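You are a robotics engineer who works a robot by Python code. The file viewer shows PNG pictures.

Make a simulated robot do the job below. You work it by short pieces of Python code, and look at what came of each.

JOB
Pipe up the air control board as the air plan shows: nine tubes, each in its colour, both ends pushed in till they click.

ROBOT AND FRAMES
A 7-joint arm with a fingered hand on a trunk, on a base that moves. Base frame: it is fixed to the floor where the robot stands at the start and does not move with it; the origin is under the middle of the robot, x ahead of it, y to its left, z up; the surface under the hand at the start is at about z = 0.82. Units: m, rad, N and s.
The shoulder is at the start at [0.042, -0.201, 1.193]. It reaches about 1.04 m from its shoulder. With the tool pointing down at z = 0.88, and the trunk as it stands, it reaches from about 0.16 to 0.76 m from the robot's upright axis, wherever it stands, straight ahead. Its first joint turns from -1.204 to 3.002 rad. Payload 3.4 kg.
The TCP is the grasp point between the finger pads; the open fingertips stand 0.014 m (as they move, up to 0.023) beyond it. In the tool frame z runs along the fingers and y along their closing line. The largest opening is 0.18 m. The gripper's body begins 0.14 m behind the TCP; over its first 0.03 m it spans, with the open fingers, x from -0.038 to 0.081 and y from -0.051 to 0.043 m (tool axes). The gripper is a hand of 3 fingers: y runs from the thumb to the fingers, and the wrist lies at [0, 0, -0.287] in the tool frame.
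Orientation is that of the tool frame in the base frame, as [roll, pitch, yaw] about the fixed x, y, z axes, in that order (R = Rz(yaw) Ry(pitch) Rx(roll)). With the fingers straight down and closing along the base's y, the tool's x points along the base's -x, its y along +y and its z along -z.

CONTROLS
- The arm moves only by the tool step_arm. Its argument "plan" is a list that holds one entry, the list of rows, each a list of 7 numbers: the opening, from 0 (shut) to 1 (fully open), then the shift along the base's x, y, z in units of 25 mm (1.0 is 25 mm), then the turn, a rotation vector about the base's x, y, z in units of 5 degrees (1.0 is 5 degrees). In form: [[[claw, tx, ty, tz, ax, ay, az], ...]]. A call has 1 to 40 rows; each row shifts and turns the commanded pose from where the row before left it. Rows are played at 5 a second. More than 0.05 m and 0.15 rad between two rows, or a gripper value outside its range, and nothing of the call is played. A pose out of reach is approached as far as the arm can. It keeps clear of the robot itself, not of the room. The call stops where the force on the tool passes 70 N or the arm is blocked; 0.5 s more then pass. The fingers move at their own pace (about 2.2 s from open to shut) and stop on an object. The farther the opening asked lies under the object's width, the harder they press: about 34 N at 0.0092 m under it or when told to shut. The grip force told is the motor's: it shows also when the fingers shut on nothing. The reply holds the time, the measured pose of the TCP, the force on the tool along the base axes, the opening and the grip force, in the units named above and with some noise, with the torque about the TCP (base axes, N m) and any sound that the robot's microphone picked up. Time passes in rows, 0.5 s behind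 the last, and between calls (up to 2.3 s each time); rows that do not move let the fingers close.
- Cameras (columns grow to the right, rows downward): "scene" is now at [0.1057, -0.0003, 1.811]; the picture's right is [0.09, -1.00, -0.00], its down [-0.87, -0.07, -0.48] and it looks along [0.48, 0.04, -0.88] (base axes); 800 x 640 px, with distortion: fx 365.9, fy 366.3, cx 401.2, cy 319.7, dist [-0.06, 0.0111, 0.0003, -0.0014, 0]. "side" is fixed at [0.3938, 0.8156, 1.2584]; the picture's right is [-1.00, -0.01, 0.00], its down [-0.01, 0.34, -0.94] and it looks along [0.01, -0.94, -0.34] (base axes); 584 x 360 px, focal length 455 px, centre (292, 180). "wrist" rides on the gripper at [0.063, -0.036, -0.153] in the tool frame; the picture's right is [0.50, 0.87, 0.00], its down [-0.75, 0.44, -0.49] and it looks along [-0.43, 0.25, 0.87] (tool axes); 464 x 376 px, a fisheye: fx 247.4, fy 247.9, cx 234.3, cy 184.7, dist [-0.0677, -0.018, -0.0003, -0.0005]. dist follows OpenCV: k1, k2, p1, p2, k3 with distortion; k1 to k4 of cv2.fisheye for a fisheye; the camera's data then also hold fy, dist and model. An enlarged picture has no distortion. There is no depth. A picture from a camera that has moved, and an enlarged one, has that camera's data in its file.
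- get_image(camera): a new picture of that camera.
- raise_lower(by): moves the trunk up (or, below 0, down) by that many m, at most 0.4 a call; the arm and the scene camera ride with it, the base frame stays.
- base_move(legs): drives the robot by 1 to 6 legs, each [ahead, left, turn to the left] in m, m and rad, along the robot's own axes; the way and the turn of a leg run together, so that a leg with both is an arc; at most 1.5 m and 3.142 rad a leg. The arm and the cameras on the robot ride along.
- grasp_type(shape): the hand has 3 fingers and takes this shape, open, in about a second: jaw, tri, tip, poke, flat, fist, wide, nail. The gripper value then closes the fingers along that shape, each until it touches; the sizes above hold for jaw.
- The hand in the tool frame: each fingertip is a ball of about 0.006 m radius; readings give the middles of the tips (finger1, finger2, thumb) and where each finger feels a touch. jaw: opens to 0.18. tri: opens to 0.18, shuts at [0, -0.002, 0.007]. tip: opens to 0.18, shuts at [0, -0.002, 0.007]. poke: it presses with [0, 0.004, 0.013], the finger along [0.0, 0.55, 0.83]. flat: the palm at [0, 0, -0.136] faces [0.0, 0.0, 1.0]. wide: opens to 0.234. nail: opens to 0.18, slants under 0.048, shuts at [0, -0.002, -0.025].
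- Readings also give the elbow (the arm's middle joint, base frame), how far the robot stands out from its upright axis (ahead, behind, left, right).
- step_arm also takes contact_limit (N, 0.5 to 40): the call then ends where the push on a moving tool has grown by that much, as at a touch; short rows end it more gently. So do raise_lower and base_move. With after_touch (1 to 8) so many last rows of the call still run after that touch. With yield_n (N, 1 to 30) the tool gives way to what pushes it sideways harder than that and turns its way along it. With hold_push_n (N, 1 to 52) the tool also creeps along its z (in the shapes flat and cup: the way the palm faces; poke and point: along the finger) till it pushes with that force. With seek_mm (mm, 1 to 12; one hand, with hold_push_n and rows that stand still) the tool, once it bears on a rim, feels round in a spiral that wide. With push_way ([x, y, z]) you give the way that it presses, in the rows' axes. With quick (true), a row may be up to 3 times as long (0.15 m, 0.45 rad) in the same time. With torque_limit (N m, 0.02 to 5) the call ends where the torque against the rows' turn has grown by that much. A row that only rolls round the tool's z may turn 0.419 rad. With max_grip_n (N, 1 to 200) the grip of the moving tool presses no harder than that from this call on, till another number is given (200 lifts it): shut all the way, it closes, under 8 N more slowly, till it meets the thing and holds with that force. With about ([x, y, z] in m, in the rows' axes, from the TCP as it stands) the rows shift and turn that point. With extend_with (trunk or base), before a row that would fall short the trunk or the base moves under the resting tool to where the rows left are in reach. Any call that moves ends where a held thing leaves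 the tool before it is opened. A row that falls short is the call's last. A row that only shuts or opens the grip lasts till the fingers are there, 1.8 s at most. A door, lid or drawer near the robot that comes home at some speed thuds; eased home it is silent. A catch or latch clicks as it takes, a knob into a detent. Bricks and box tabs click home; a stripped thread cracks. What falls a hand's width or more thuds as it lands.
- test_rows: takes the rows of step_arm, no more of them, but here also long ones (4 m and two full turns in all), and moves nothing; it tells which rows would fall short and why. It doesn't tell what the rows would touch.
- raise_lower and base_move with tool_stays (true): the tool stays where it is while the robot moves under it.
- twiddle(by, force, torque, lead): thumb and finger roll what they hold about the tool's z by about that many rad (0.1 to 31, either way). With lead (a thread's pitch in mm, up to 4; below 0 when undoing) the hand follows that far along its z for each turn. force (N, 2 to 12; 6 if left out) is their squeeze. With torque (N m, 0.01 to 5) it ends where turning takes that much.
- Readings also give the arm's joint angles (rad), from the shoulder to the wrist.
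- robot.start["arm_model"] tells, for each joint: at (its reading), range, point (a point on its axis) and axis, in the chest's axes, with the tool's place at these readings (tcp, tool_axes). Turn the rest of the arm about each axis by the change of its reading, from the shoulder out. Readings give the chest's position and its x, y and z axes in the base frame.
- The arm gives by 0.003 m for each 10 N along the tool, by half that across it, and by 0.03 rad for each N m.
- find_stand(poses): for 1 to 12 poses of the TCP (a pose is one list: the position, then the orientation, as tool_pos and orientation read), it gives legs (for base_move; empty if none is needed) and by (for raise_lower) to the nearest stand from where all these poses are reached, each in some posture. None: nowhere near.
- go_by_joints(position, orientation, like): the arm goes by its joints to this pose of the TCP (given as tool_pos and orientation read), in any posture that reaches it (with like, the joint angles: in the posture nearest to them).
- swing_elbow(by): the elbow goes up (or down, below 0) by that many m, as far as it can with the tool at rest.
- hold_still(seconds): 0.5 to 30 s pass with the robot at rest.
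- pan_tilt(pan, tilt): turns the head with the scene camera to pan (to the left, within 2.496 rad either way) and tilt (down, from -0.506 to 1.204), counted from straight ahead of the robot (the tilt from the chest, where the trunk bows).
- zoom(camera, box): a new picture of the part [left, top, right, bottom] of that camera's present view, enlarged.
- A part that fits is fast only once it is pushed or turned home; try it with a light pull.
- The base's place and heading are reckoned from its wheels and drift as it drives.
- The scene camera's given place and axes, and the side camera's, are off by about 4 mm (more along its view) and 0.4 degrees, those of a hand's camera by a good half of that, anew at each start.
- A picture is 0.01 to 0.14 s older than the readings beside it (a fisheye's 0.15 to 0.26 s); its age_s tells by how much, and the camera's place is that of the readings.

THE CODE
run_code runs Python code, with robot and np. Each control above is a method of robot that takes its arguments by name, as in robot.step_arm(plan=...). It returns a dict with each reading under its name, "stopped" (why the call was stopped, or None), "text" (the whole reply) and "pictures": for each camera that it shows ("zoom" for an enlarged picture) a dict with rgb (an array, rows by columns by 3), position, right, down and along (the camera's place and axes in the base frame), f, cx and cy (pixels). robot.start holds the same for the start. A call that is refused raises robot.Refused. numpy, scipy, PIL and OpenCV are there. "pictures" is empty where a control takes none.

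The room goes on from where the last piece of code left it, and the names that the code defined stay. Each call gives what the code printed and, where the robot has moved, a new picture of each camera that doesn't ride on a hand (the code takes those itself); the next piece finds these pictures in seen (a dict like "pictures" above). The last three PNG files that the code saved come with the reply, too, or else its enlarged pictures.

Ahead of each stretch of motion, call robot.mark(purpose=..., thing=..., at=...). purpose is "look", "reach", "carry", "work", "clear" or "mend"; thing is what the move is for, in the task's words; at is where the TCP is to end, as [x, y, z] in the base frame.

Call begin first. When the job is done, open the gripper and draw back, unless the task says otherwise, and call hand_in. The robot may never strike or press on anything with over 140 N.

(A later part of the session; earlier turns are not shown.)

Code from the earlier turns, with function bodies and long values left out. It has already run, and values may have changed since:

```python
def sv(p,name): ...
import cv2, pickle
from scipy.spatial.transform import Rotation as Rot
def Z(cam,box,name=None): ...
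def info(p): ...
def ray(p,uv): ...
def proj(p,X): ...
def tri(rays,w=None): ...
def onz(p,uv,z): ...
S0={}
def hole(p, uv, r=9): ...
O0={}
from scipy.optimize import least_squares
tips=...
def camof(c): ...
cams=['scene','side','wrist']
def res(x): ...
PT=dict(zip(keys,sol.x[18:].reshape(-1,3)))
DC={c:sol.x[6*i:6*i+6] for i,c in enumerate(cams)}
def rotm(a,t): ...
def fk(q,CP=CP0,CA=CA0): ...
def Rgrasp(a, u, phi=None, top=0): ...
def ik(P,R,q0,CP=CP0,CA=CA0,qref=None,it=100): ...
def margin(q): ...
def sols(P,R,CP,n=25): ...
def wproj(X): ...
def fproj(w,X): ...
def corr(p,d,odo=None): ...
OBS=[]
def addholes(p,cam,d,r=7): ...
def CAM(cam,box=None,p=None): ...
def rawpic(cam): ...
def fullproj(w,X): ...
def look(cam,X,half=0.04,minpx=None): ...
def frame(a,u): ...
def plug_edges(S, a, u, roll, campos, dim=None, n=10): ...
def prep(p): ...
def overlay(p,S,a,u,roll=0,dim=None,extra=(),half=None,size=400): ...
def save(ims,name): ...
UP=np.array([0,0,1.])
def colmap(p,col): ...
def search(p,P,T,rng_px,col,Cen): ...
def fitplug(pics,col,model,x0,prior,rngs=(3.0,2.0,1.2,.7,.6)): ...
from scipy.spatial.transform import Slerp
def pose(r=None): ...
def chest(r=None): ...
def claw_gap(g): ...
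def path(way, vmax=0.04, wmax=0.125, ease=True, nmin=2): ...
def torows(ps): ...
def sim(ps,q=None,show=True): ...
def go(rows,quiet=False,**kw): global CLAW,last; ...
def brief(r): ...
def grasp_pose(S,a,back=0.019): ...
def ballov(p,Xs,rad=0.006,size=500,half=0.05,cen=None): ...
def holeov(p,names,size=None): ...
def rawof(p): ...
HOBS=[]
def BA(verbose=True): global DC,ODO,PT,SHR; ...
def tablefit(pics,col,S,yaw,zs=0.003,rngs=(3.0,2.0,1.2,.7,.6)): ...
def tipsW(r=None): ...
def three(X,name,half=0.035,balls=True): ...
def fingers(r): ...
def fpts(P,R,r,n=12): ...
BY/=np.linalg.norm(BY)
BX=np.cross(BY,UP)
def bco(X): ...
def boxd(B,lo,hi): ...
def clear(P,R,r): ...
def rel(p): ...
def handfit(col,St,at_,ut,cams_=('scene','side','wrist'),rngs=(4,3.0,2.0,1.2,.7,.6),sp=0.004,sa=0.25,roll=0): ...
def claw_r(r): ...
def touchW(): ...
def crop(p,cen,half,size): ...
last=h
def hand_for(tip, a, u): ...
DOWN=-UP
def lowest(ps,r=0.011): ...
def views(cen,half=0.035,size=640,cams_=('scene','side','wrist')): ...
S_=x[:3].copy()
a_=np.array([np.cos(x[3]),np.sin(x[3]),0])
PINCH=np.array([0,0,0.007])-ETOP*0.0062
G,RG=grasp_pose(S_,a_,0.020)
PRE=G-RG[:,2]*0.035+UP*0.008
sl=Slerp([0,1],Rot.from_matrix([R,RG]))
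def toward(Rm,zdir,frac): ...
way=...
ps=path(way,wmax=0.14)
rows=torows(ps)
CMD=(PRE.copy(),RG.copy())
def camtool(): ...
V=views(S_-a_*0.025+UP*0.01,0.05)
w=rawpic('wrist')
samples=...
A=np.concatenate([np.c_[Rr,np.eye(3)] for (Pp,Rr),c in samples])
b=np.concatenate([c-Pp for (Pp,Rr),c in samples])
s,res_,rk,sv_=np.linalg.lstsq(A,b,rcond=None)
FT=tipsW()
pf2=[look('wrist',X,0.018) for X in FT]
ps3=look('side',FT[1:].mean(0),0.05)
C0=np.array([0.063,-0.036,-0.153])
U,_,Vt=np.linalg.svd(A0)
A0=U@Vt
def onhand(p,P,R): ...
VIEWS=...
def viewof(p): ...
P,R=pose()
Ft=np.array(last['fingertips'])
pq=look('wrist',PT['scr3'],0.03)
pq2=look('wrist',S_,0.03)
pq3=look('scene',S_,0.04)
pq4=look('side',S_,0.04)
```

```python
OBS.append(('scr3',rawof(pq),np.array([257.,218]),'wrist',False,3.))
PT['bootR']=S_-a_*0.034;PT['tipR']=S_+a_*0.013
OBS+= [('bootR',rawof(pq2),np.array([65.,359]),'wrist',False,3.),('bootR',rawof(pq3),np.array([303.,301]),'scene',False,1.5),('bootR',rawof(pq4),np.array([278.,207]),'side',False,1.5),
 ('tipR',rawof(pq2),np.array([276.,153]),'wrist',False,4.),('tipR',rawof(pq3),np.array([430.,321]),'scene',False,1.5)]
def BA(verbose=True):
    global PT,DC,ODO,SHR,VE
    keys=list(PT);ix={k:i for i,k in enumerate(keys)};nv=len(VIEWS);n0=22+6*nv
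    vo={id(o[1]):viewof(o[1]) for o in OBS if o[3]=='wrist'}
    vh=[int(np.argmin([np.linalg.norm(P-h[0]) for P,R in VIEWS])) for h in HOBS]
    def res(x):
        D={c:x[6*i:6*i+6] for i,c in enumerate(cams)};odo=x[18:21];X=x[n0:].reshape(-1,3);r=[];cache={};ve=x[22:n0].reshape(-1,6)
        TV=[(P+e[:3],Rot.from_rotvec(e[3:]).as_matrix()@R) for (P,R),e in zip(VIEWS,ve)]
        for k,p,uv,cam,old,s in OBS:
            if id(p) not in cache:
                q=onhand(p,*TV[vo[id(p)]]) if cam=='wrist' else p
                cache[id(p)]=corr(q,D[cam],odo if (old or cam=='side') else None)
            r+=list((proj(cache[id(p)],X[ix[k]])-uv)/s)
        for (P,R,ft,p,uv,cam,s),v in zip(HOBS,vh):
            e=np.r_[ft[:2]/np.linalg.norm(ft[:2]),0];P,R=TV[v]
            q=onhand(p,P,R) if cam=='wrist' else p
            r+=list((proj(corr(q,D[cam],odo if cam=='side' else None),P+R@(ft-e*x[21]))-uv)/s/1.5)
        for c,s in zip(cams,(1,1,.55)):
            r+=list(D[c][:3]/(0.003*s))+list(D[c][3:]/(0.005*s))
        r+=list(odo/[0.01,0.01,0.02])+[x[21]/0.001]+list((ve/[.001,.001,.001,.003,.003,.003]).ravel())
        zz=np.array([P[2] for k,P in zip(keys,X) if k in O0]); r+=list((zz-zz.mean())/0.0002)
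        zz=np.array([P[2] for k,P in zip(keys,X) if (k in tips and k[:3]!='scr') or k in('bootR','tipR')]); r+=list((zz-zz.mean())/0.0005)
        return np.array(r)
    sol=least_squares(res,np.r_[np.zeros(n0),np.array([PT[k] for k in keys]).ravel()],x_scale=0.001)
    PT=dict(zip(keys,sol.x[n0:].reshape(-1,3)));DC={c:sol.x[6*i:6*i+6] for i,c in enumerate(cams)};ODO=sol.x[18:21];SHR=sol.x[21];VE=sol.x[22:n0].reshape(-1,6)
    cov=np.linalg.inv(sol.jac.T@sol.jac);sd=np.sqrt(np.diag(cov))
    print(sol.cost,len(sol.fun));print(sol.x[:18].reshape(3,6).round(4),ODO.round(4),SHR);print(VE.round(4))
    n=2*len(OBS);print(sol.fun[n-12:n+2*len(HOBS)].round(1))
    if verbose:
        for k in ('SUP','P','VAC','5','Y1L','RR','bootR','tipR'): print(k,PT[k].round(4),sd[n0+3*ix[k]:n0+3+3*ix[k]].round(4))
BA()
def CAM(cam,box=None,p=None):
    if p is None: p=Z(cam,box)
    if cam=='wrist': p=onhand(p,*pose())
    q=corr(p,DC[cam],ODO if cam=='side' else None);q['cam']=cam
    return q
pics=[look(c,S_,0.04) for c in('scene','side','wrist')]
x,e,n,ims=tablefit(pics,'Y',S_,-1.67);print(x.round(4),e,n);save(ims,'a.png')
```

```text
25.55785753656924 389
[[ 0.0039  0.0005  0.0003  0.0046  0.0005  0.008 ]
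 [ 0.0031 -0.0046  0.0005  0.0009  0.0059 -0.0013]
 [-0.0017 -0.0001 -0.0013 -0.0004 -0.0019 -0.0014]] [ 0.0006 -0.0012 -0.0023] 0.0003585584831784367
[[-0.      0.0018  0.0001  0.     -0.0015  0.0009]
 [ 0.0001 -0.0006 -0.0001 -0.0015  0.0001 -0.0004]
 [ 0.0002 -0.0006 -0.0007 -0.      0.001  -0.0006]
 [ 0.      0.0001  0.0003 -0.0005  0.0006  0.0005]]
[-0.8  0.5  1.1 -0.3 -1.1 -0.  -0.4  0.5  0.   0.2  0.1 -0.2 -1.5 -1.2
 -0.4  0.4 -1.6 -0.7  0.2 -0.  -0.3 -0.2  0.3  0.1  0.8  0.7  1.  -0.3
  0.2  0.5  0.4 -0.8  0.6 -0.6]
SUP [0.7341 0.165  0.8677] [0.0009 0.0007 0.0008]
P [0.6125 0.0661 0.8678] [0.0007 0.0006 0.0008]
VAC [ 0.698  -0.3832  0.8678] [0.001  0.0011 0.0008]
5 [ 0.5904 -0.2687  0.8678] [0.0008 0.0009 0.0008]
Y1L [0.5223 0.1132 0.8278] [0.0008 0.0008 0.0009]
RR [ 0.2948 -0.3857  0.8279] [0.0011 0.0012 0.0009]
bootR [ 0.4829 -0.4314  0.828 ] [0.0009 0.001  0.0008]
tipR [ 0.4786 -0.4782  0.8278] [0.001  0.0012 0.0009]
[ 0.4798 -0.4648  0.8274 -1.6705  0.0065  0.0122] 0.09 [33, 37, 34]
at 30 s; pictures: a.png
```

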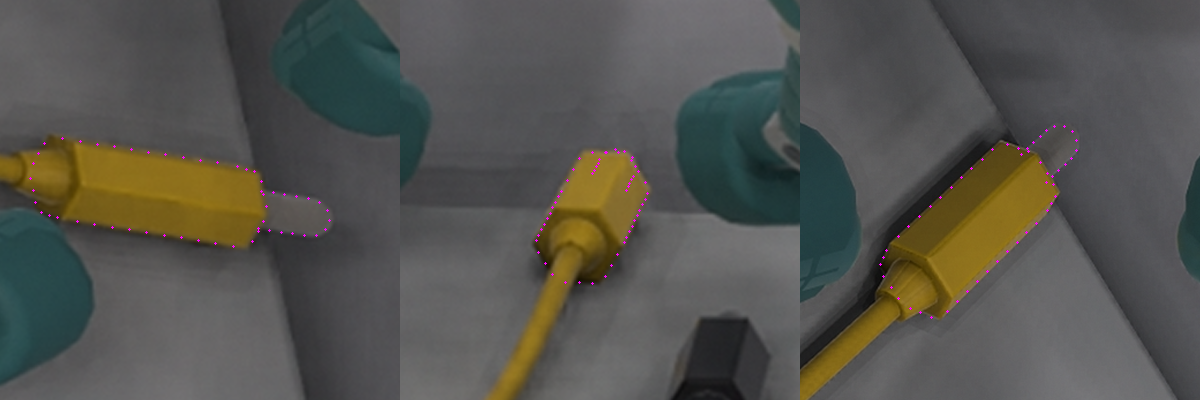

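```python
S_=x[:3].copy();a_=np.array([np.cos(x[3]),np.sin(x[3]),0])
PHI=np.radians(40);G,RG=grasp_pose(S_,a_,0.020);print(G)
cg=claw_r(0.018);CMD=pose()
ps=path([(CMD[0],CMD[1],0.2),(G+UP*0.016-a_*0.006,RG,cg),(G+UP*0.0045,RG,cg)],vmax=0.013)
r=go(torows(ps));print(pose()[0]-G,tipsW())
r=go([[cg,0,0,-0.04,0,0,0]]*7,contact_limit=2.5);print(pose()[0]-G,tipsW(),touchW())
three(S_-a_*0.012,'a.png')
```

```text
[ 0.48194555 -0.44355766  0.83664892]
time_s: 31.4 | tool_pos: [0.4818, -0.4447, 0.8404] | orientation: [2.606, -0.724, -0.941] | ft_force: [0.2, 0.2, -0.1] | ft_torque: [-0.01, 0.01, 0.02] | gripper_width: 0.0239 | finger_force: 0.0 | fingertips: [[0.0153, 0.0094, 0.0066], [-0.016, 0.0097, 0.0066], [0.0007, -0.0177, 0.0067]] | joint angles: [1.667, 1.258, -1.911, 1.497, -2.354, 1.607, -0.068] | elbow: [0.1902, -0.3087, 1.1819] | joints allow a turn about the tool's z of: [3.142, -2.967]
[-0.00014555 -0.00114234  0.00375108] [[ 0.47963882 -0.46117839  0.84987639]
 [ 0.46555973 -0.44229831  0.82925839]
 [ 0.49741867 -0.44609247  0.82977983]]
time_s: 32.8 | tool_pos: [0.4811, -0.4444, 0.8399] | orientation: [2.608, -0.724, -0.941] | ft_force: [-0.4, -0.4, 1.2] | ft_torque: [-0.02, -0.02, 0.04] | gripper_width: 0.0239 | finger_force: 0.1 | fingertips: [[0.0153, 0.0094, 0.0066], [-0.016, 0.0097, 0.0066], [0.0007, -0.0177, 0.0067]] | touch: [-, -, [-0.0039, -0.0186, 0.0141]] | joint angles: [1.662, 1.257, -1.911, 1.494, -2.354, 1.604, -0.066] | elbow: [0.1911, -0.3051, 1.1879] | joints allow a turn about the tool's z of: [3.142, -2.967] | stopped in row 4: the force on the tool changed by as much as was asked; the commanded pose now lies on the row's line, as far along as the tool got
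[-0.00084555 -0.00084234  0.00325108] [[ 0.47894919 -0.4608896   0.84935923]
 [ 0.46487006 -0.44200998  0.82874085]
 [ 0.49673335 -0.44576241  0.82929753]] [None, None, [0.495, -0.4484, 0.8211]]
at 33 s; pictures: scene, side, a.png
```

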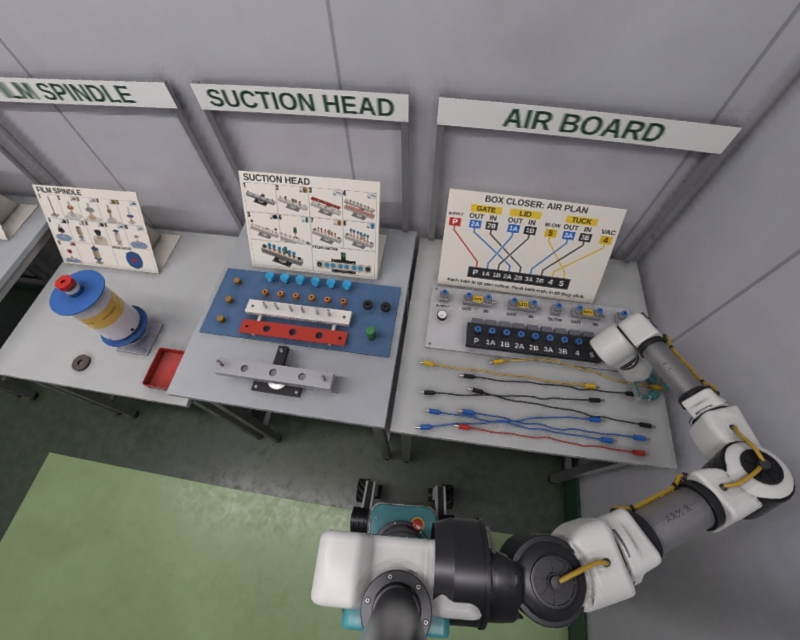

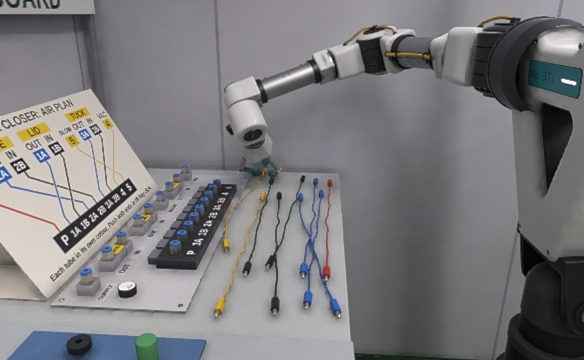

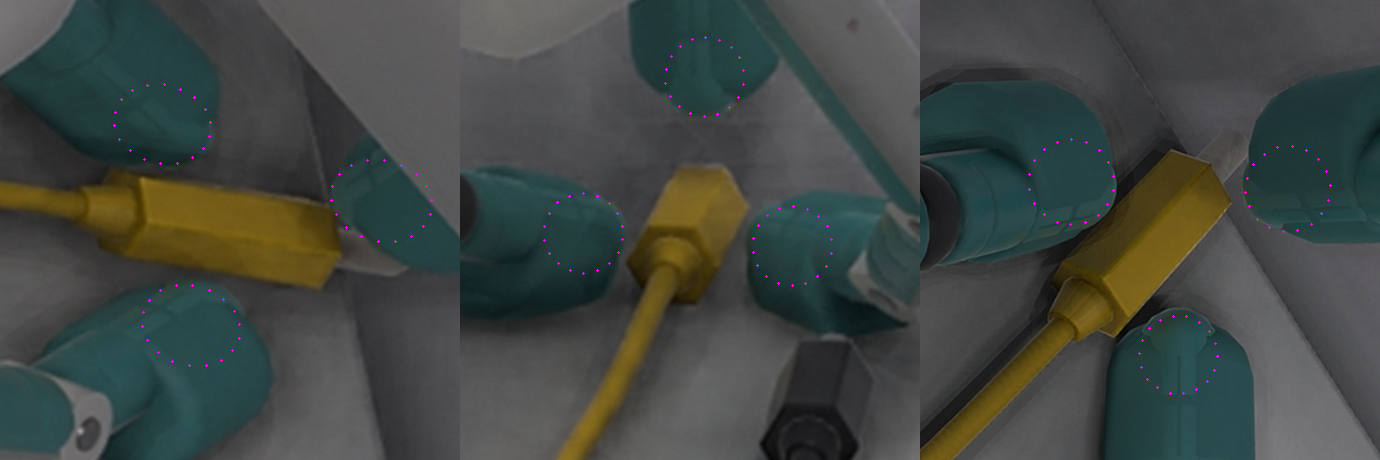

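```python
cw=0.012/0.18
r=go([[cg,0,0,-0.1,0,0,0],[cw,0,0,-0.08,0,0,0],[cw,0,0,-0.02,0,0,0],[cw,0,0,0,0,0,0],[cw,0,0,0,0,0,0]],max_grip_n=3.3)
print(pose()[0]-G,tipsW(),touchW())
three(S_-a_*0.012,'a.png')
```

```text
time_s: 34.1 | tool_pos: [0.4823, -0.4443, 0.8359] | orientation: [2.608, -0.728, -0.943] | ft_force: [1.5, 0.1, 5.3] | mean force: [1.33, 0.3, 4.78] | ft_torque: [-0.02, -0.05, 0.02] | gripper_width: 0.0149 | finger_force: 3.3 | fingertips: [[0.0068, 0.0043, 0.0047], [-0.012, 0.0082, 0.0069], [-0.0001, -0.0114, 0.0074]] | touch: [-, [-0.0095, 0.0049, 0.0062], [-0.003, -0.0096, 0.0107]] | joint angles: [1.653, 1.251, -1.911, 1.487, -2.356, 1.595, -0.058] | elbow: [0.1905, -0.3068, 1.1858] | joints allow a turn about the tool's z of: [3.142, -2.967]
[ 0.00035445 -0.00074234 -0.00074892] [[ 0.48107729 -0.45298837  0.83903642]
 [ 0.46917587 -0.44421139  0.82659412]
 [ 0.4919098  -0.44723868  0.82674872]] [None, [0.4733, -0.4444, 0.8275], [0.4888, -0.4484, 0.8234]]
at 34 s; pictures: scene, side, a.png
```

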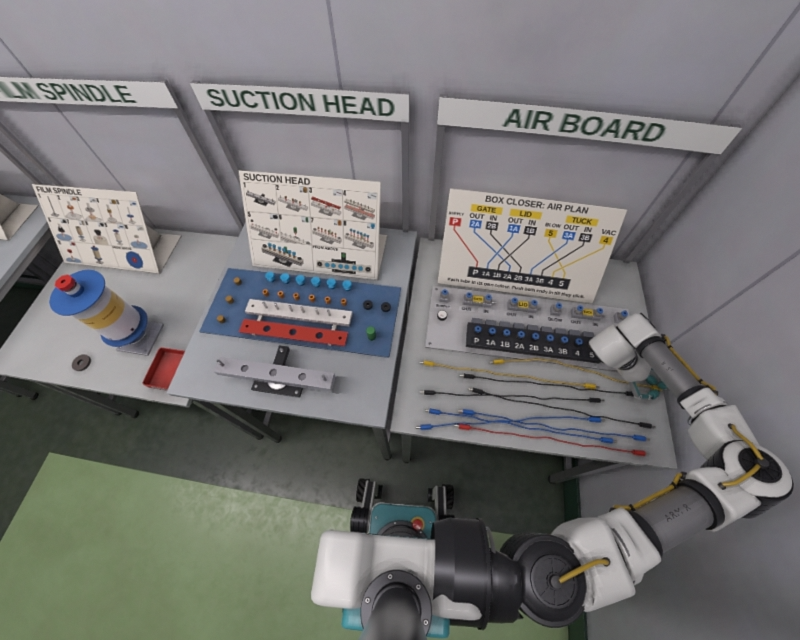

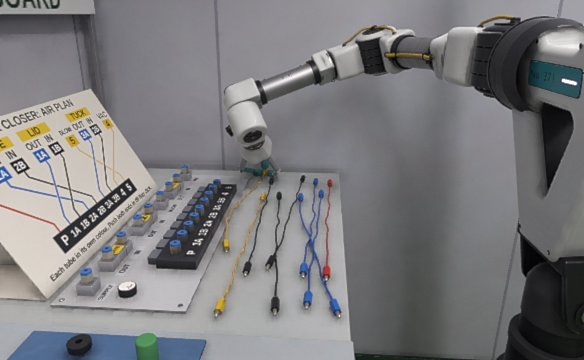

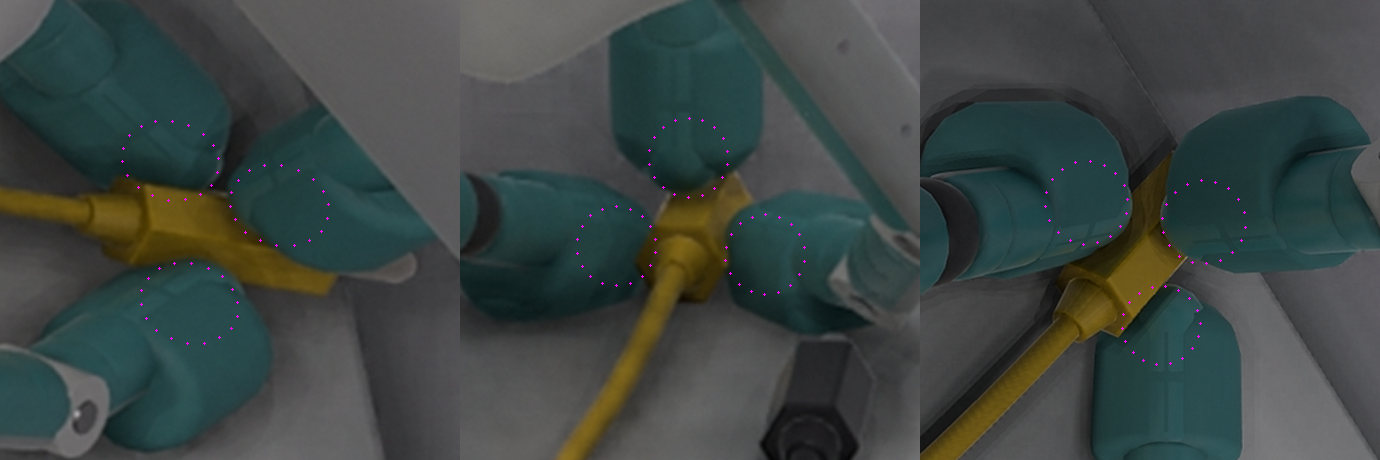

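```python
robot.mark(purpose='carry',thing='yellow tube, right plug to port 5',at=(PT['5']+UP*0.045).round(4).tolist())
r=go([[cw,0,0,0.12,0,0,0],[cw,0,0.06,0.2,0,0,0],[cw,0.02,0.2,0.3,0,0,0],[cw,0.02,0.2,0.2,0,0,0]])
print(tipsW(),touchW())
P,R=pose();St=RG.T@(S_-(G+[0,-0.0007,-0.001]));at_=RG.T@a_;ut=RG.T@UP
S2,a2,ro,e,n,pics,ims=handfit('Y',St,at_,ut,roll=0.0);print(S2.round(4),a2.round(3),ro,e,n);save(ims,'a.png')
three(S2-a2*0.012,'b.png')
a3,u3,s3=frame(a2,UP);print('tips (along,up,side)',((tipsW()-S2)@np.c_[a3,u3,s3]).round(4))
```

```text
time_s: 35.3 | tool_pos: [0.4821, -0.4344, 0.8541] | orientation: [2.607, -0.726, -0.942] | ft_force: [-0.4, 0.2, 0.4] | ft_torque: [0.01, 0.0, -0.02] | gripper_width: 0.0134 | finger_force: 2.9 | fingertips: [[0.0065, 0.0036, 0.006], [-0.0124, 0.0082, 0.0066], [-0.0004, -0.0123, 0.0068]] | touch: [-, [-0.0103, 0.0024, 0.008], [-0.0043, -0.0087, 0.0077]] | joint angles: [1.681, 1.262, -1.894, 1.531, -2.353, 1.648, -0.07] | elbow: [0.1884, -0.306, 1.1912] | joints allow a turn about the tool's z of: [3.142, -2.967]
[[ 0.48128135 -0.4437384   0.85592593]
 [ 0.46880617 -0.43383442  0.8447451 ]
 [ 0.49241351 -0.43647691  0.84477219]] [None, [0.4748, -0.4348, 0.843], [0.4874, -0.4356, 0.843]]
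[ 0.4789 -0.4554  0.8432] [-0.108 -0.994  0.014] 0.017160235674620904 0.1 [12, 15, 15]
tips (along,up,side) [[-0.0117  0.0129 -0.0011]
 [-0.0203  0.0018  0.0123]
 [-0.0202  0.0018 -0.0114]]
at 35 s; pictures: scene, side, a.png, b.png
```

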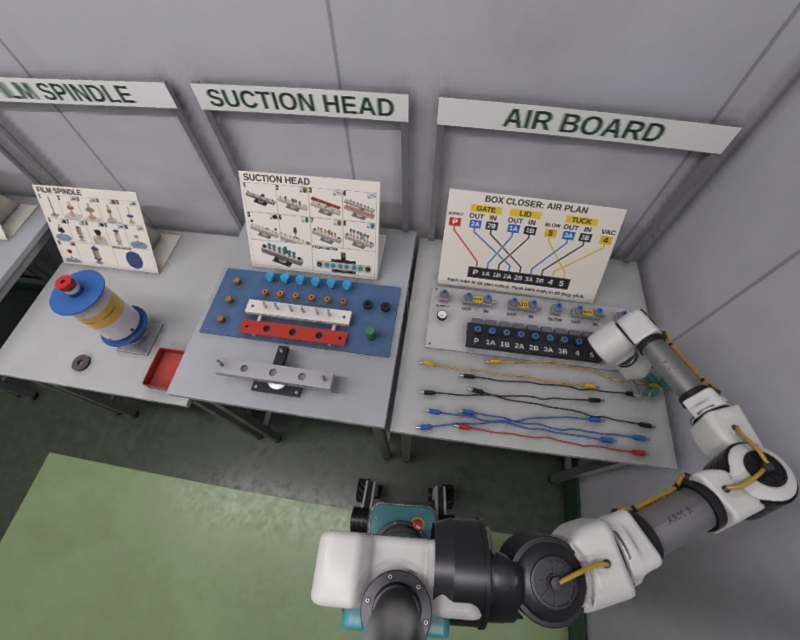

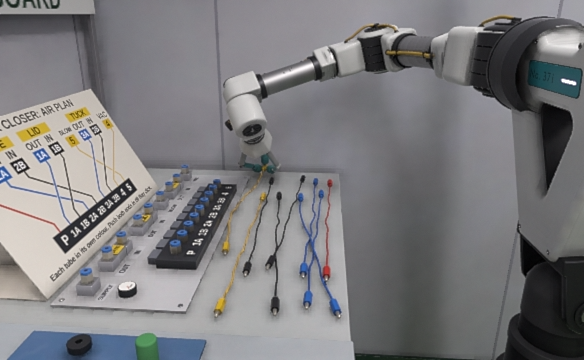

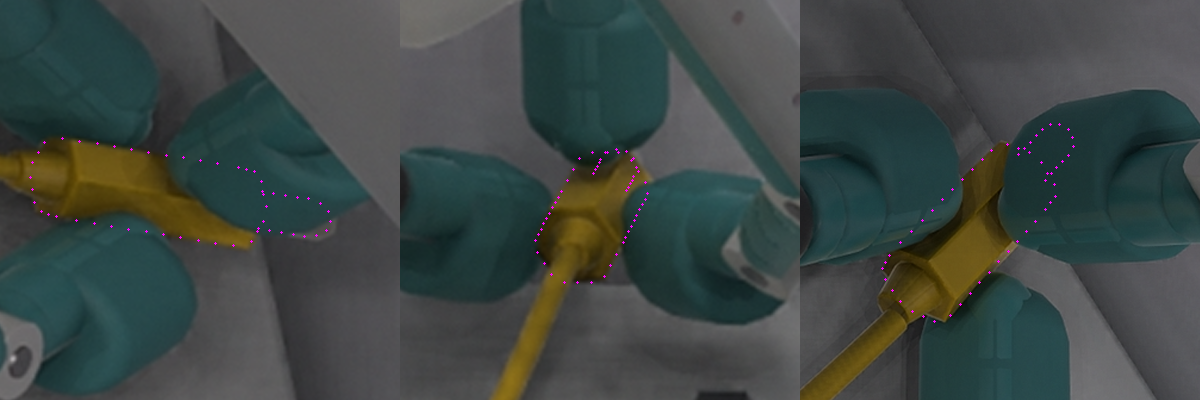

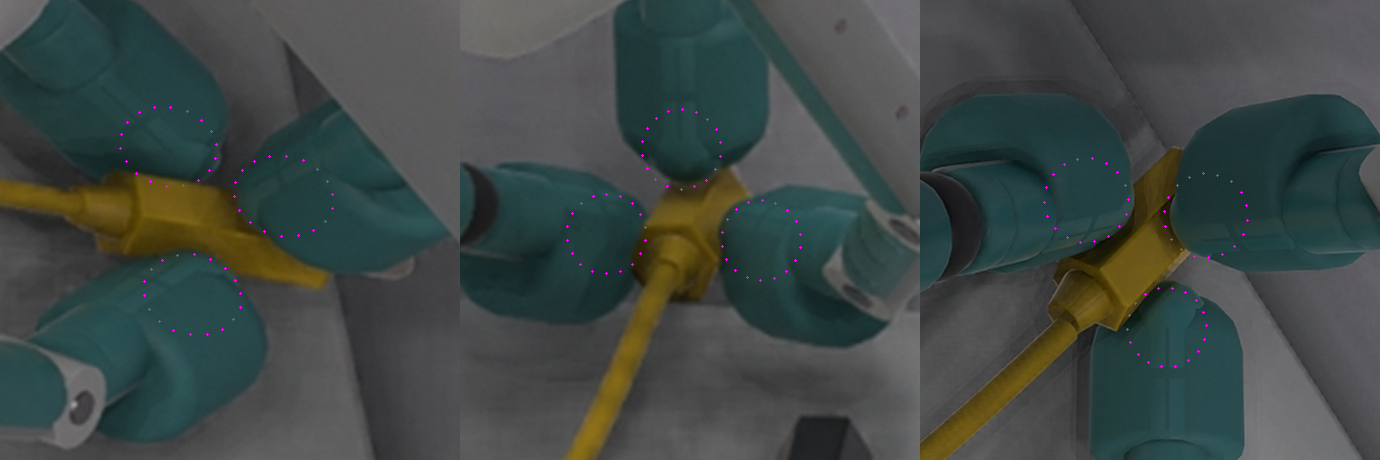

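```python
P,R=pose();CMD=(P,R)
H=dict(S=R.T@(S2-P),a=R.T@a3,u=R.T@u3);print(H)
def lean(deg): # 0 = toward the robot, + toward the robot's left
    return -BX*np.cos(np.radians(deg))+BY*np.sin(np.radians(deg))
Ph,Rh=hand_for(PT['5']+UP*0.008,DOWN,lean(-30))
sl=Slerp([0,1],Rot.from_matrix([CMD[1],Rh]))
way=[(CMD[0],CMD[1],cw),(np.array([0.49,-0.40,0.888]),sl(0.25).as_matrix(),cw),(np.array([0.525,-0.32,0.915]),sl(0.8).as_matrix(),cw),(Ph,Rh,cw)]
ps=path(way,vmax=0.025,wmax=0.10);rows=torows(ps);print(len(rows));sim(ps[::3]);lowest(ps[::3])
r=go(rows);CMD=(Ph.copy(),Rh.copy());print(pose()[0]-CMD[0],Rot.from_matrix(pose()[1]@Rh.T).as_rotvec())
P,R=pose();Sx=P+R@H['S'];ax=R@H['a']
V=views(Sx,0.045)
save([overlay(q,Sx,ax,R@H['u'],size=460,extra=[PT['5']],half=0.04) for q in V],'a.png')
```

```text
{'S': array([0.00405917, 0.00363475, 0.02322767]), 'a': array([0.56257789, 0.33323568, 0.75661093]), 'u': array([ 0.656305  ,  0.37652513, -0.65382916])}
21
True [ 1.72  1.31 -1.82  1.51 -2.21  1.62 -0.06] elbow [ 0.17 -0.32  1.19] wrist [ 0.5  -0.23  1.09]
True [ 1.75  1.38 -1.75  1.48 -2.03  1.57 -0.01] elbow [ 0.15 -0.33  1.2 ] wrist [ 0.49 -0.26  1.14]
True [ 1.76  1.45 -1.69  1.46 -1.84  1.49  0.05] elbow [ 0.12 -0.33  1.2 ] wrist [ 0.47 -0.3   1.18]
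True [ 1.74  1.52 -1.67  1.45 -1.65  1.37  0.11] elbow [ 0.09 -0.34  1.19] wrist [ 0.45 -0.33  1.19]
True [ 1.71  1.6  -1.68  1.46 -1.44  1.2   0.16] elbow [ 0.06 -0.34  1.19] wrist [ 0.42 -0.35  1.18]
True [ 1.67  1.63 -1.75  1.49 -1.21  0.97  0.2 ] elbow [ 0.05 -0.34  1.19] wrist [ 0.4  -0.36  1.16]
True [ 1.63  1.61 -1.82  1.49 -1.02  0.76  0.18] elbow [ 0.06 -0.34  1.18] wrist [ 0.41 -0.36  1.13]
[ 0.477 -0.468  0.843] fingers: table 0.024 manifold 0.075 fit 0.102
[ 0.479 -0.45   0.856] fingers: table 0.042 manifold 0.093 fit 0.111
[ 0.484 -0.423  0.866] fingers: table 0.058 manifold 0.109 fit 0.125
[ 0.492 -0.396  0.872] fingers: table 0.07 manifold 0.098 fit 0.133
[ 0.503 -0.368  0.876] fingers: table 0.08 manifold 0.085 fit 0.12
[ 0.519 -0.337  0.879] fingers: table 0.083 manifold 0.071 fit 0.097
[ 0.551 -0.299  0.878] fingers: table 0.081 manifold 0.056 fit 0.064
[ 0.59  -0.269  0.876] fingers: table 0.076 manifold 0.05 fit 0.033
time_s: 39.2 | tool_pos: [0.522, -0.3242, 0.9144] | orientation: [-2.819, 0.234, -1.889] | ft_force: [-0.7, -0.6, 0.2] | ft_torque: [0.07, -0.02, 0.0] | gripper_width: 0.0132 | finger_force: 0.0 | fingertips: [[0.0107, 0.0064, 0.0074], [-0.0107, 0.0053, 0.0068], [-0.0002, -0.0125, 0.0075]] | joint angles: [1.66, 1.616, -1.637, 1.492, -1.405, 1.157, 0.19] | elbow: [0.0565, -0.3334, 1.1923] | joints allow a turn about the tool's z of: [2.793, -3.142] | stopped in row 18: the held thing left the tool; the commanded pose is now the measured one
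[-0.05878653 -0.04977208  0.00452451] [-0.30425623  0.21664092  0.17781031]
at 39 s; pictures: scene, side, a.png
```

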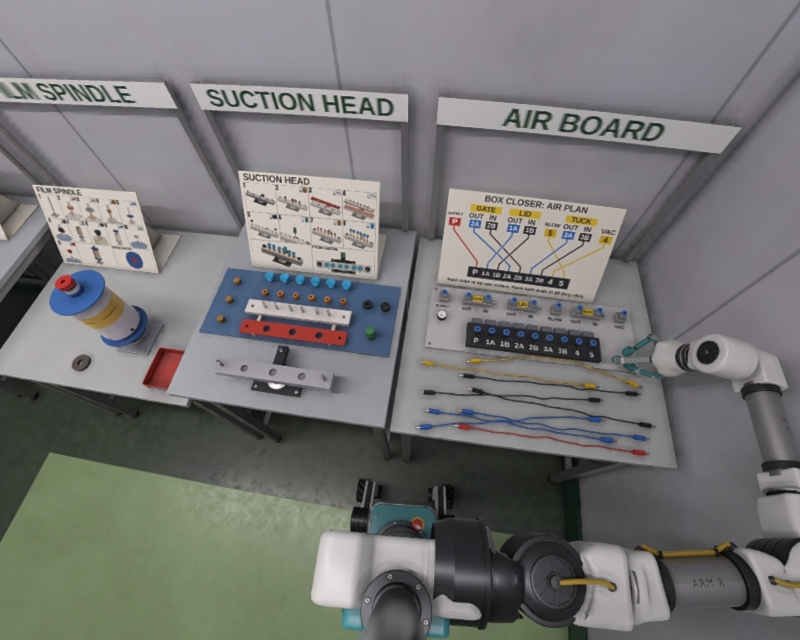

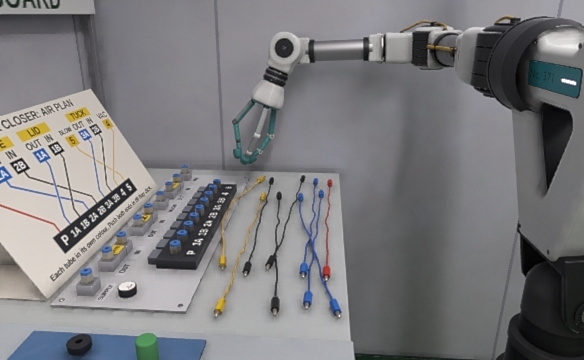

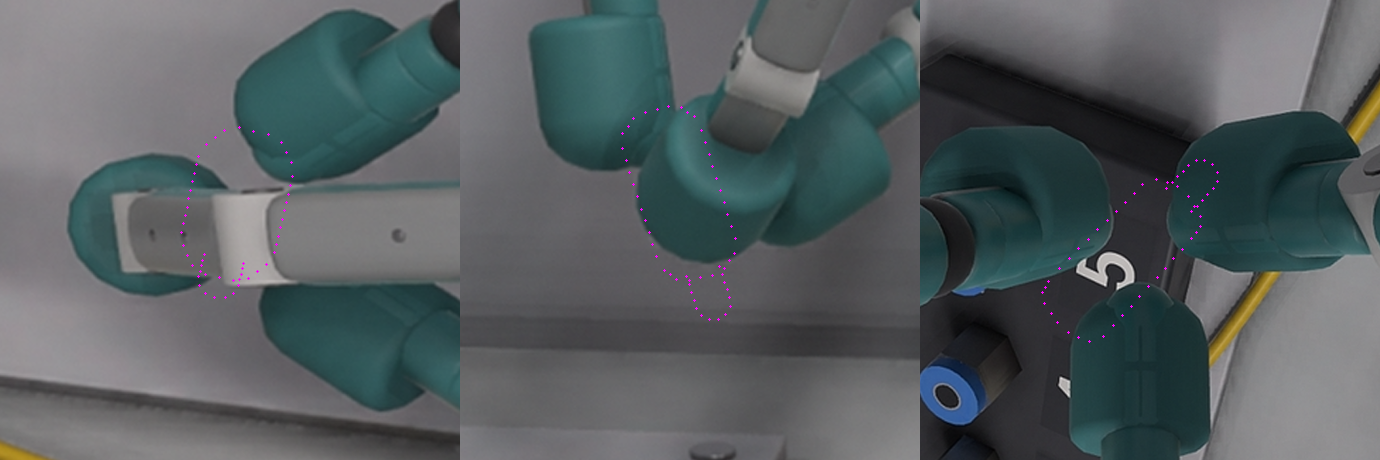

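```python
CMD=pose();CLAW=cw
pr=look('scene',[0.49,-0.3,0.83],0.16);sv(pr,'a.png');pl=look('scene',[0.5,0.0,0.83],0.16);sv(pl,'b.png');sv(look('side',[0.5,-0.15,0.83],0.15),'c.png')
```

```text
at 39 s; pictures: a.png, b.png, c.png
```

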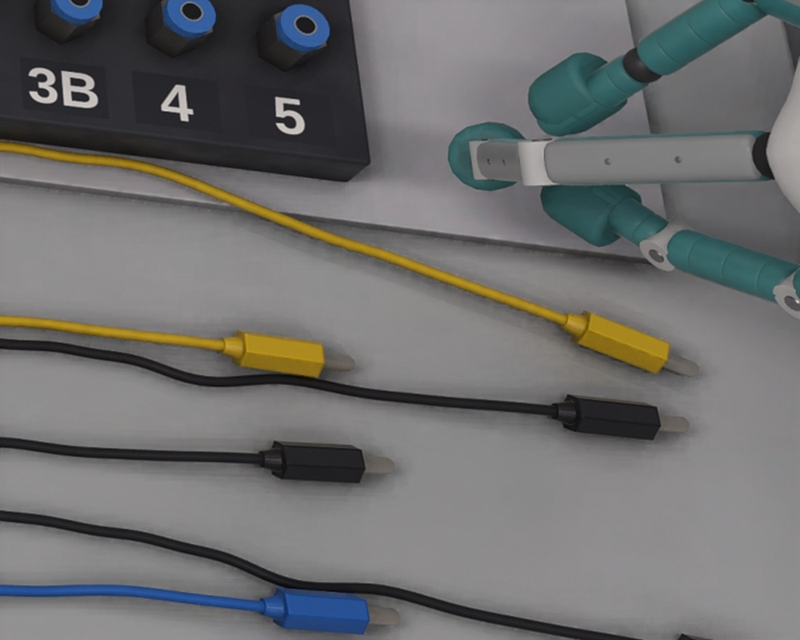

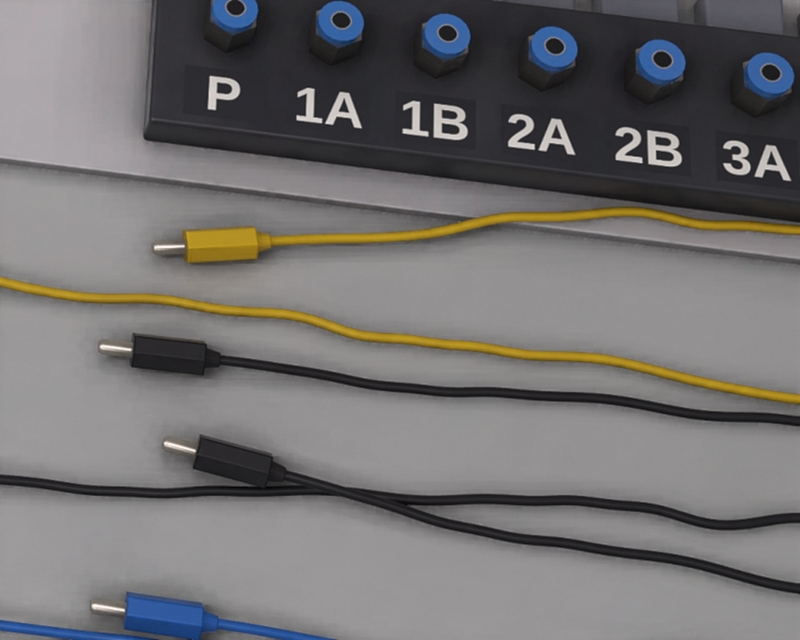

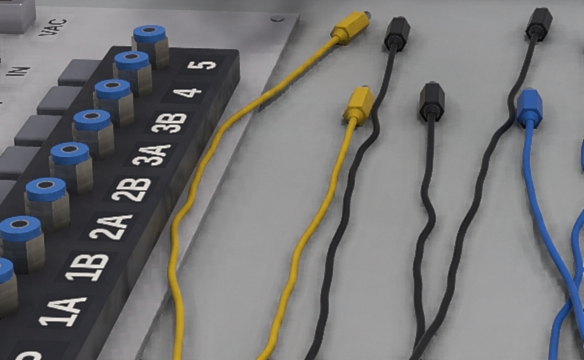

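```python
def locate(p,col,uvS,uvB,cams_=('scene','side')):
    Sx=onz(p,uvS,0.8274);Bx=onz(p,uvB,0.8274);d=Sx-Bx;d/=np.linalg.norm(d);Sx=Sx-d*0.013
    pics=[look(c,Sx) for c in cams_]
    x,e,n,ims=tablefit(pics,col,Sx,np.arctan2(d[1],d[0]),zs=0.0005);print(x.round(4),e,n)
    return x[:3].copy(),np.array([np.cos(x[3]),np.sin(x[3]),0]),ims
S_,a_,i1=locate(pr,'Y',(699,371),(568,322));Sk,ak,i2=locate(pr,'K',(689,426),(556,411));save(i1+i2,'a.png')
def segd(F,A,B):
    d=B-A;t=np.clip((F-A)@d/(d@d),0,1);return np.linalg.norm(F-A-t[:,None]*d,axis=1)
def plugclear(P,R,r,plugs):
    return [round(min(min(segd(F,S-a*0.002,S-a*0.026).min()-0.0068,segd(F,S+a*0.011,S-a*0.034).min()-0.004) for S,a in plugs),4) for F in fpts(P,R,r)]
for deg in (40,45):
  for dy in (0,-6,-12):
    PHI=np.radians(deg);ah=rotm(UP,np.radians(dy))@a_;RG=Rgrasp(ah,UP,top=1);G=S_-a_*0.020-RG@PINCH+UP*0.0015
    print(deg,dy,plugclear(G+UP*0.002,RG,0.018,[(Sk,ak)]),plugclear(G,RG,0.013,[(Sk,ak)]),clear(G,RG,0.016))
```

```text
[ 0.4823 -0.3962  0.8275 -1.9203 -0.0066 -0.0647] 0.09 [35, 28]
[ 0.4569 -0.3877  0.8269 -1.6423  0.0821 -0.0078] 0.1 [35, 34]
40 0 [np.float64(0.0288), np.float64(0.0065), np.float64(0.0401)] [np.float64(0.0259), np.float64(0.0083), np.float64(0.0355)] [[0.1055, 0.0404, 0.0549], [0.0735, 0.0445, 0.0109], [0.0308, 0.0092, 0.0165]]
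40 -6 [np.float64(0.0276), np.float64(0.0086), np.float64(0.0398)] [np.float64(0.0249), np.float64(0.0106), np.float64(0.0352)] [[0.1042, 0.0416, 0.0549], [0.0646, 0.0439, 0.0109], [0.0366, 0.0088, 0.0165]]
40 -12 [np.float64(0.0265), np.float64(0.0107), np.float64(0.0393)] [np.float64(0.0239), np.float64(0.0127), np.float64(0.0347)] [[0.1037, 0.0428, 0.0549], [0.0561, 0.0432, 0.0109], [0.0428, 0.0085, 0.0165]]
45 0 [np.float64(0.0278), np.float64(0.0068), np.float64(0.0402)] [np.float64(0.0251), np.float64(0.0086), np.float64(0.0355)] [[0.1139, 0.0401, 0.0536], [0.079, 0.0445, 0.013], [0.0376, 0.0105, 0.0186]]
45 -6 [np.float64(0.0265), np.float64(0.0089), np.float64(0.0399)] [np.float64(0.0239), np.float64(0.0107), np.float64(0.0352)] [[0.1129, 0.0415, 0.0536], [0.0706, 0.0439, 0.013], [0.0437, 0.0101, 0.0186]]
45 -12 [np.float64(0.0251), np.float64(0.0108), np.float64(0.0394)] [np.float64(0.0228), np.float64(0.0128), np.float64(0.0347)] [[0.1125, 0.0429, 0.0536], [0.0624, 0.0431, 0.013], [0.0502, 0.0098, 0.0186]]
at 39 s; pictures: a.png
```

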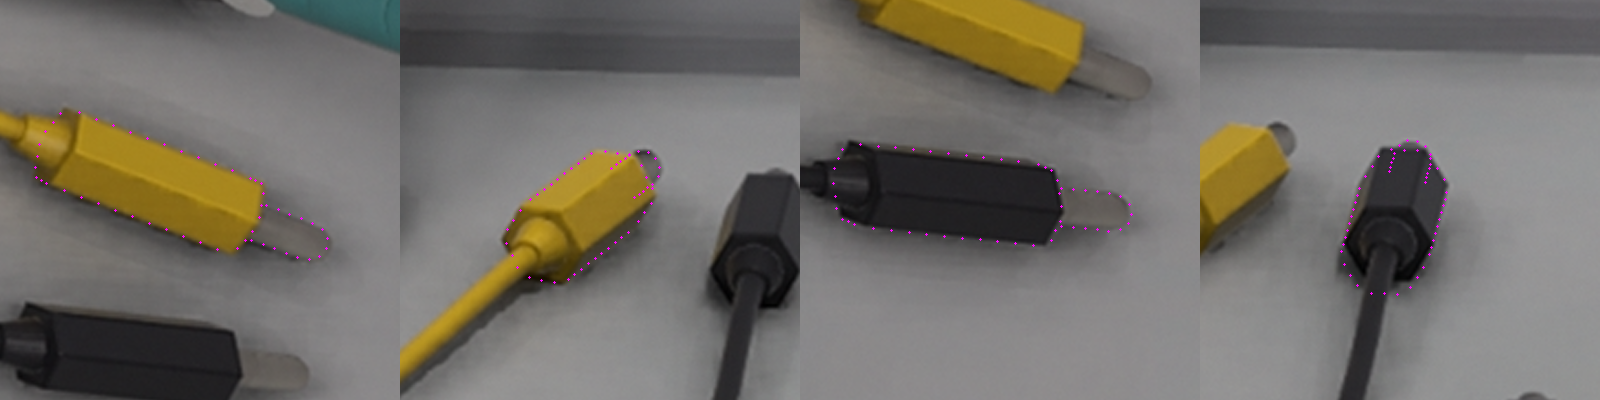

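```python
PHI=np.radians(40);ah=rotm(UP,np.radians(-3))@a_;RG=Rgrasp(ah,UP,top=1);G=S_-a_*0.020-RG@PINCH
PRE=G+UP*0.016-a_*0.006
sl=Slerp([0,1],Rot.from_matrix([CMD[1],RG]))
ps=path([(CMD[0],CMD[1],cw),(PRE+UP*0.03-a_*0.012,sl(0.8).as_matrix(),cg),(PRE,RG,cg)],vmax=0.03,wmax=0.135)
rows=torows(ps);print(len(rows));sim(ps[::4])
for q in rows: q[0]=cg
robot.mark(purpose='mend',thing='yellow tube, right plug: pick it up again',at=G.round(4).tolist())
r=go(rows);print(pose()[0]-PRE,Rot.from_matrix(pose()[1]@RG.T).as_rotvec())
pics=[look(c,S_,0.04) for c in('scene','side','wrist')]
x,e,n,ims=tablefit(pics,'Y',S_,np.arctan2(a_[1],a_[0]));print(x.round(4),e,n);save(ims,'a.png')
```

```text
12
True [ 1.68  1.44 -1.59  1.44 -1.72  1.48  0.22] elbow [ 0.12 -0.33  1.19] wrist [ 0.48 -0.3   1.19]
True [ 1.66  1.22 -1.67  1.39 -2.02  1.75  0.17] elbow [ 0.2  -0.3   1.19] wrist [ 0.55 -0.22  1.14]
True [ 1.59  1.04 -1.8   1.3  -2.21  1.85  0.13] elbow [ 0.26 -0.27  1.17] wrist [ 0.58 -0.17  1.04]
time_s: 42.1 | tool_pos: [0.4926, -0.3715, 0.853] | orientation: [2.6, -0.726, -1.238] | ft_force: [-0.3, -0.3, -0.3] | ft_torque: [0.03, -0.02, -0.02] | gripper_width: 0.0249 | finger_force: 0.0 | fingertips: [[0.0156, 0.0092, 0.0069], [-0.0158, 0.0093, 0.0067], [-0.0004, -0.0184, 0.0069]] | joint angles: [1.648, 1.044, -1.874, 1.325, -2.176, 1.845, 0.15] | elbow: [0.262, -0.2667, 1.1797] | joints allow a turn about the tool's z of: [2.967, -3.142]
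[ 0.00086603 -0.00097205  0.00022872] [-1.61833480e-03  2.77400801e-03  9.10713357e-05]
[ 0.4832 -0.3979  0.8258 -1.9262 -0.023  -0.0411] 0.18 [26, 19, 24]
at 42 s; pictures: scene, side, a.png
```

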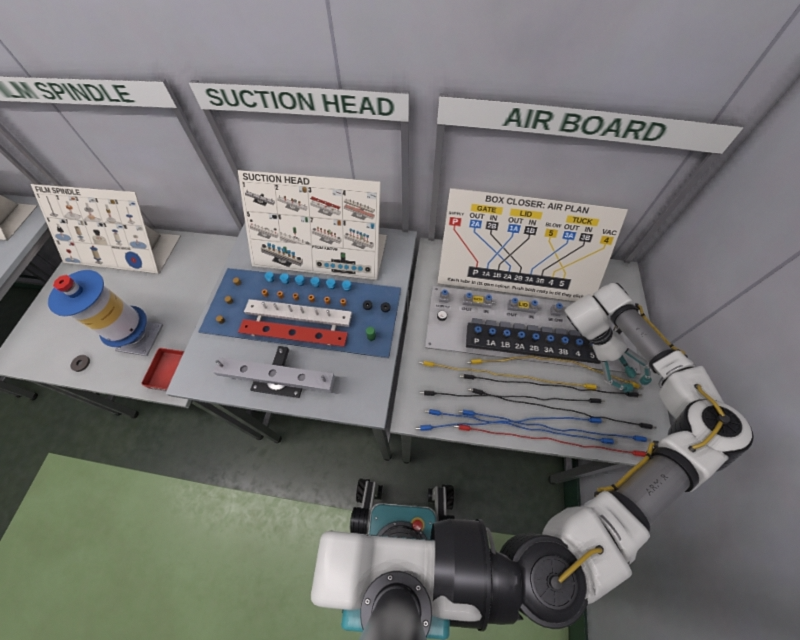

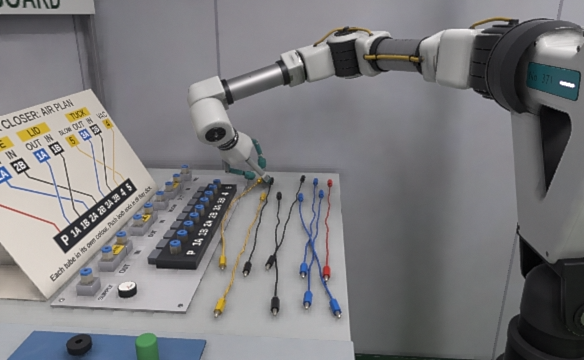

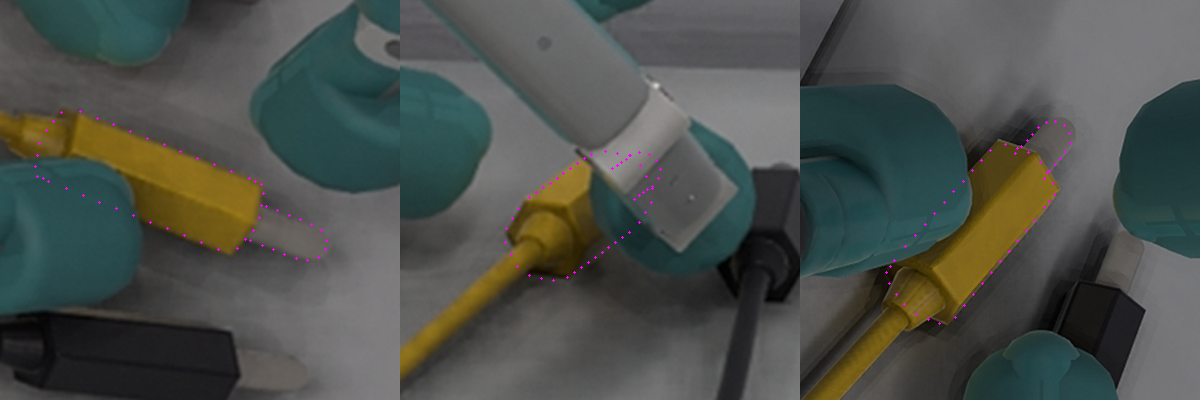

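```python
S_=np.array([0.483,-0.397,0.8274]);G=S_-a_*0.020-RG@PINCH
def moverows(target,n,claw,R=None,start=None):
    P0,R0=start or pose();d=(np.array(target)-P0)/n/0.025
    w=np.zeros(3) if R is None else Rot.from_matrix(R@R0.T).as_rotvec()/n/np.radians(5)
    return [[float(claw)]+d.tolist()+w.tolist() for i in range(n)]
def row(claw,d=(0,0,0),w=(0,0,0)): return [float(claw)]+(np.array(d,float)/0.025).tolist()+(np.array(w,float)/np.radians(5)).tolist()
cw=0.0095/0.18
rows=moverows(G+UP*0.006,2,cg,RG)+[row(cg,-UP*0.003),row(cg,-UP*0.002),row(cg,-UP*0.0005),row(cw,-UP*0.002),row(cw,-UP*0.0005),row(cw),row(cw)]
r=go(rows,max_grip_n=6);print(pose()[0]-G,tipsW(),touchW())
three(S_-a_*0.012,'a.png')
```

```text
time_s: 44.4 | tool_pos: [0.4911, -0.3756, 0.8366] | orientation: [2.603, -0.728, -1.234] | ft_force: [1.5, -0.2, 3.9] | mean force: [0.96, -0.25, 3.33] | ft_torque: [-0.04, -0.02, -0.02] | gripper_width: 0.0143 | finger_force: 6.0 | fingertips: [[0.005, 0.0028, 0.0052], [-0.0092, 0.0074, 0.0064], [-0.0001, -0.0123, 0.0056]] | touch: [[0.0031, 0.0017, 0.0096], [-0.0086, 0.0043, 0.0077], [-0.0022, -0.0092, 0.0065]] | joint angles: [1.616, 1.042, -1.878, 1.306, -2.18, 1.812, 0.161] | elbow: [0.2625, -0.2644, 1.1761] | joints allow a turn about the tool's z of: [2.967, -3.142]
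[ 7.11887505e-04  1.34214294e-03 -4.89888151e-05] [[ 0.48821326 -0.38269991  0.83766673]
 [ 0.48011002 -0.37336858  0.82921074]
 [ 0.50077409 -0.37997044  0.82823512]] [[0.4875, -0.3845, 0.8332], [0.4827, -0.3748, 0.8276], [0.4971, -0.379, 0.8274]]
at 44 s; pictures: scene, side, a.png
```

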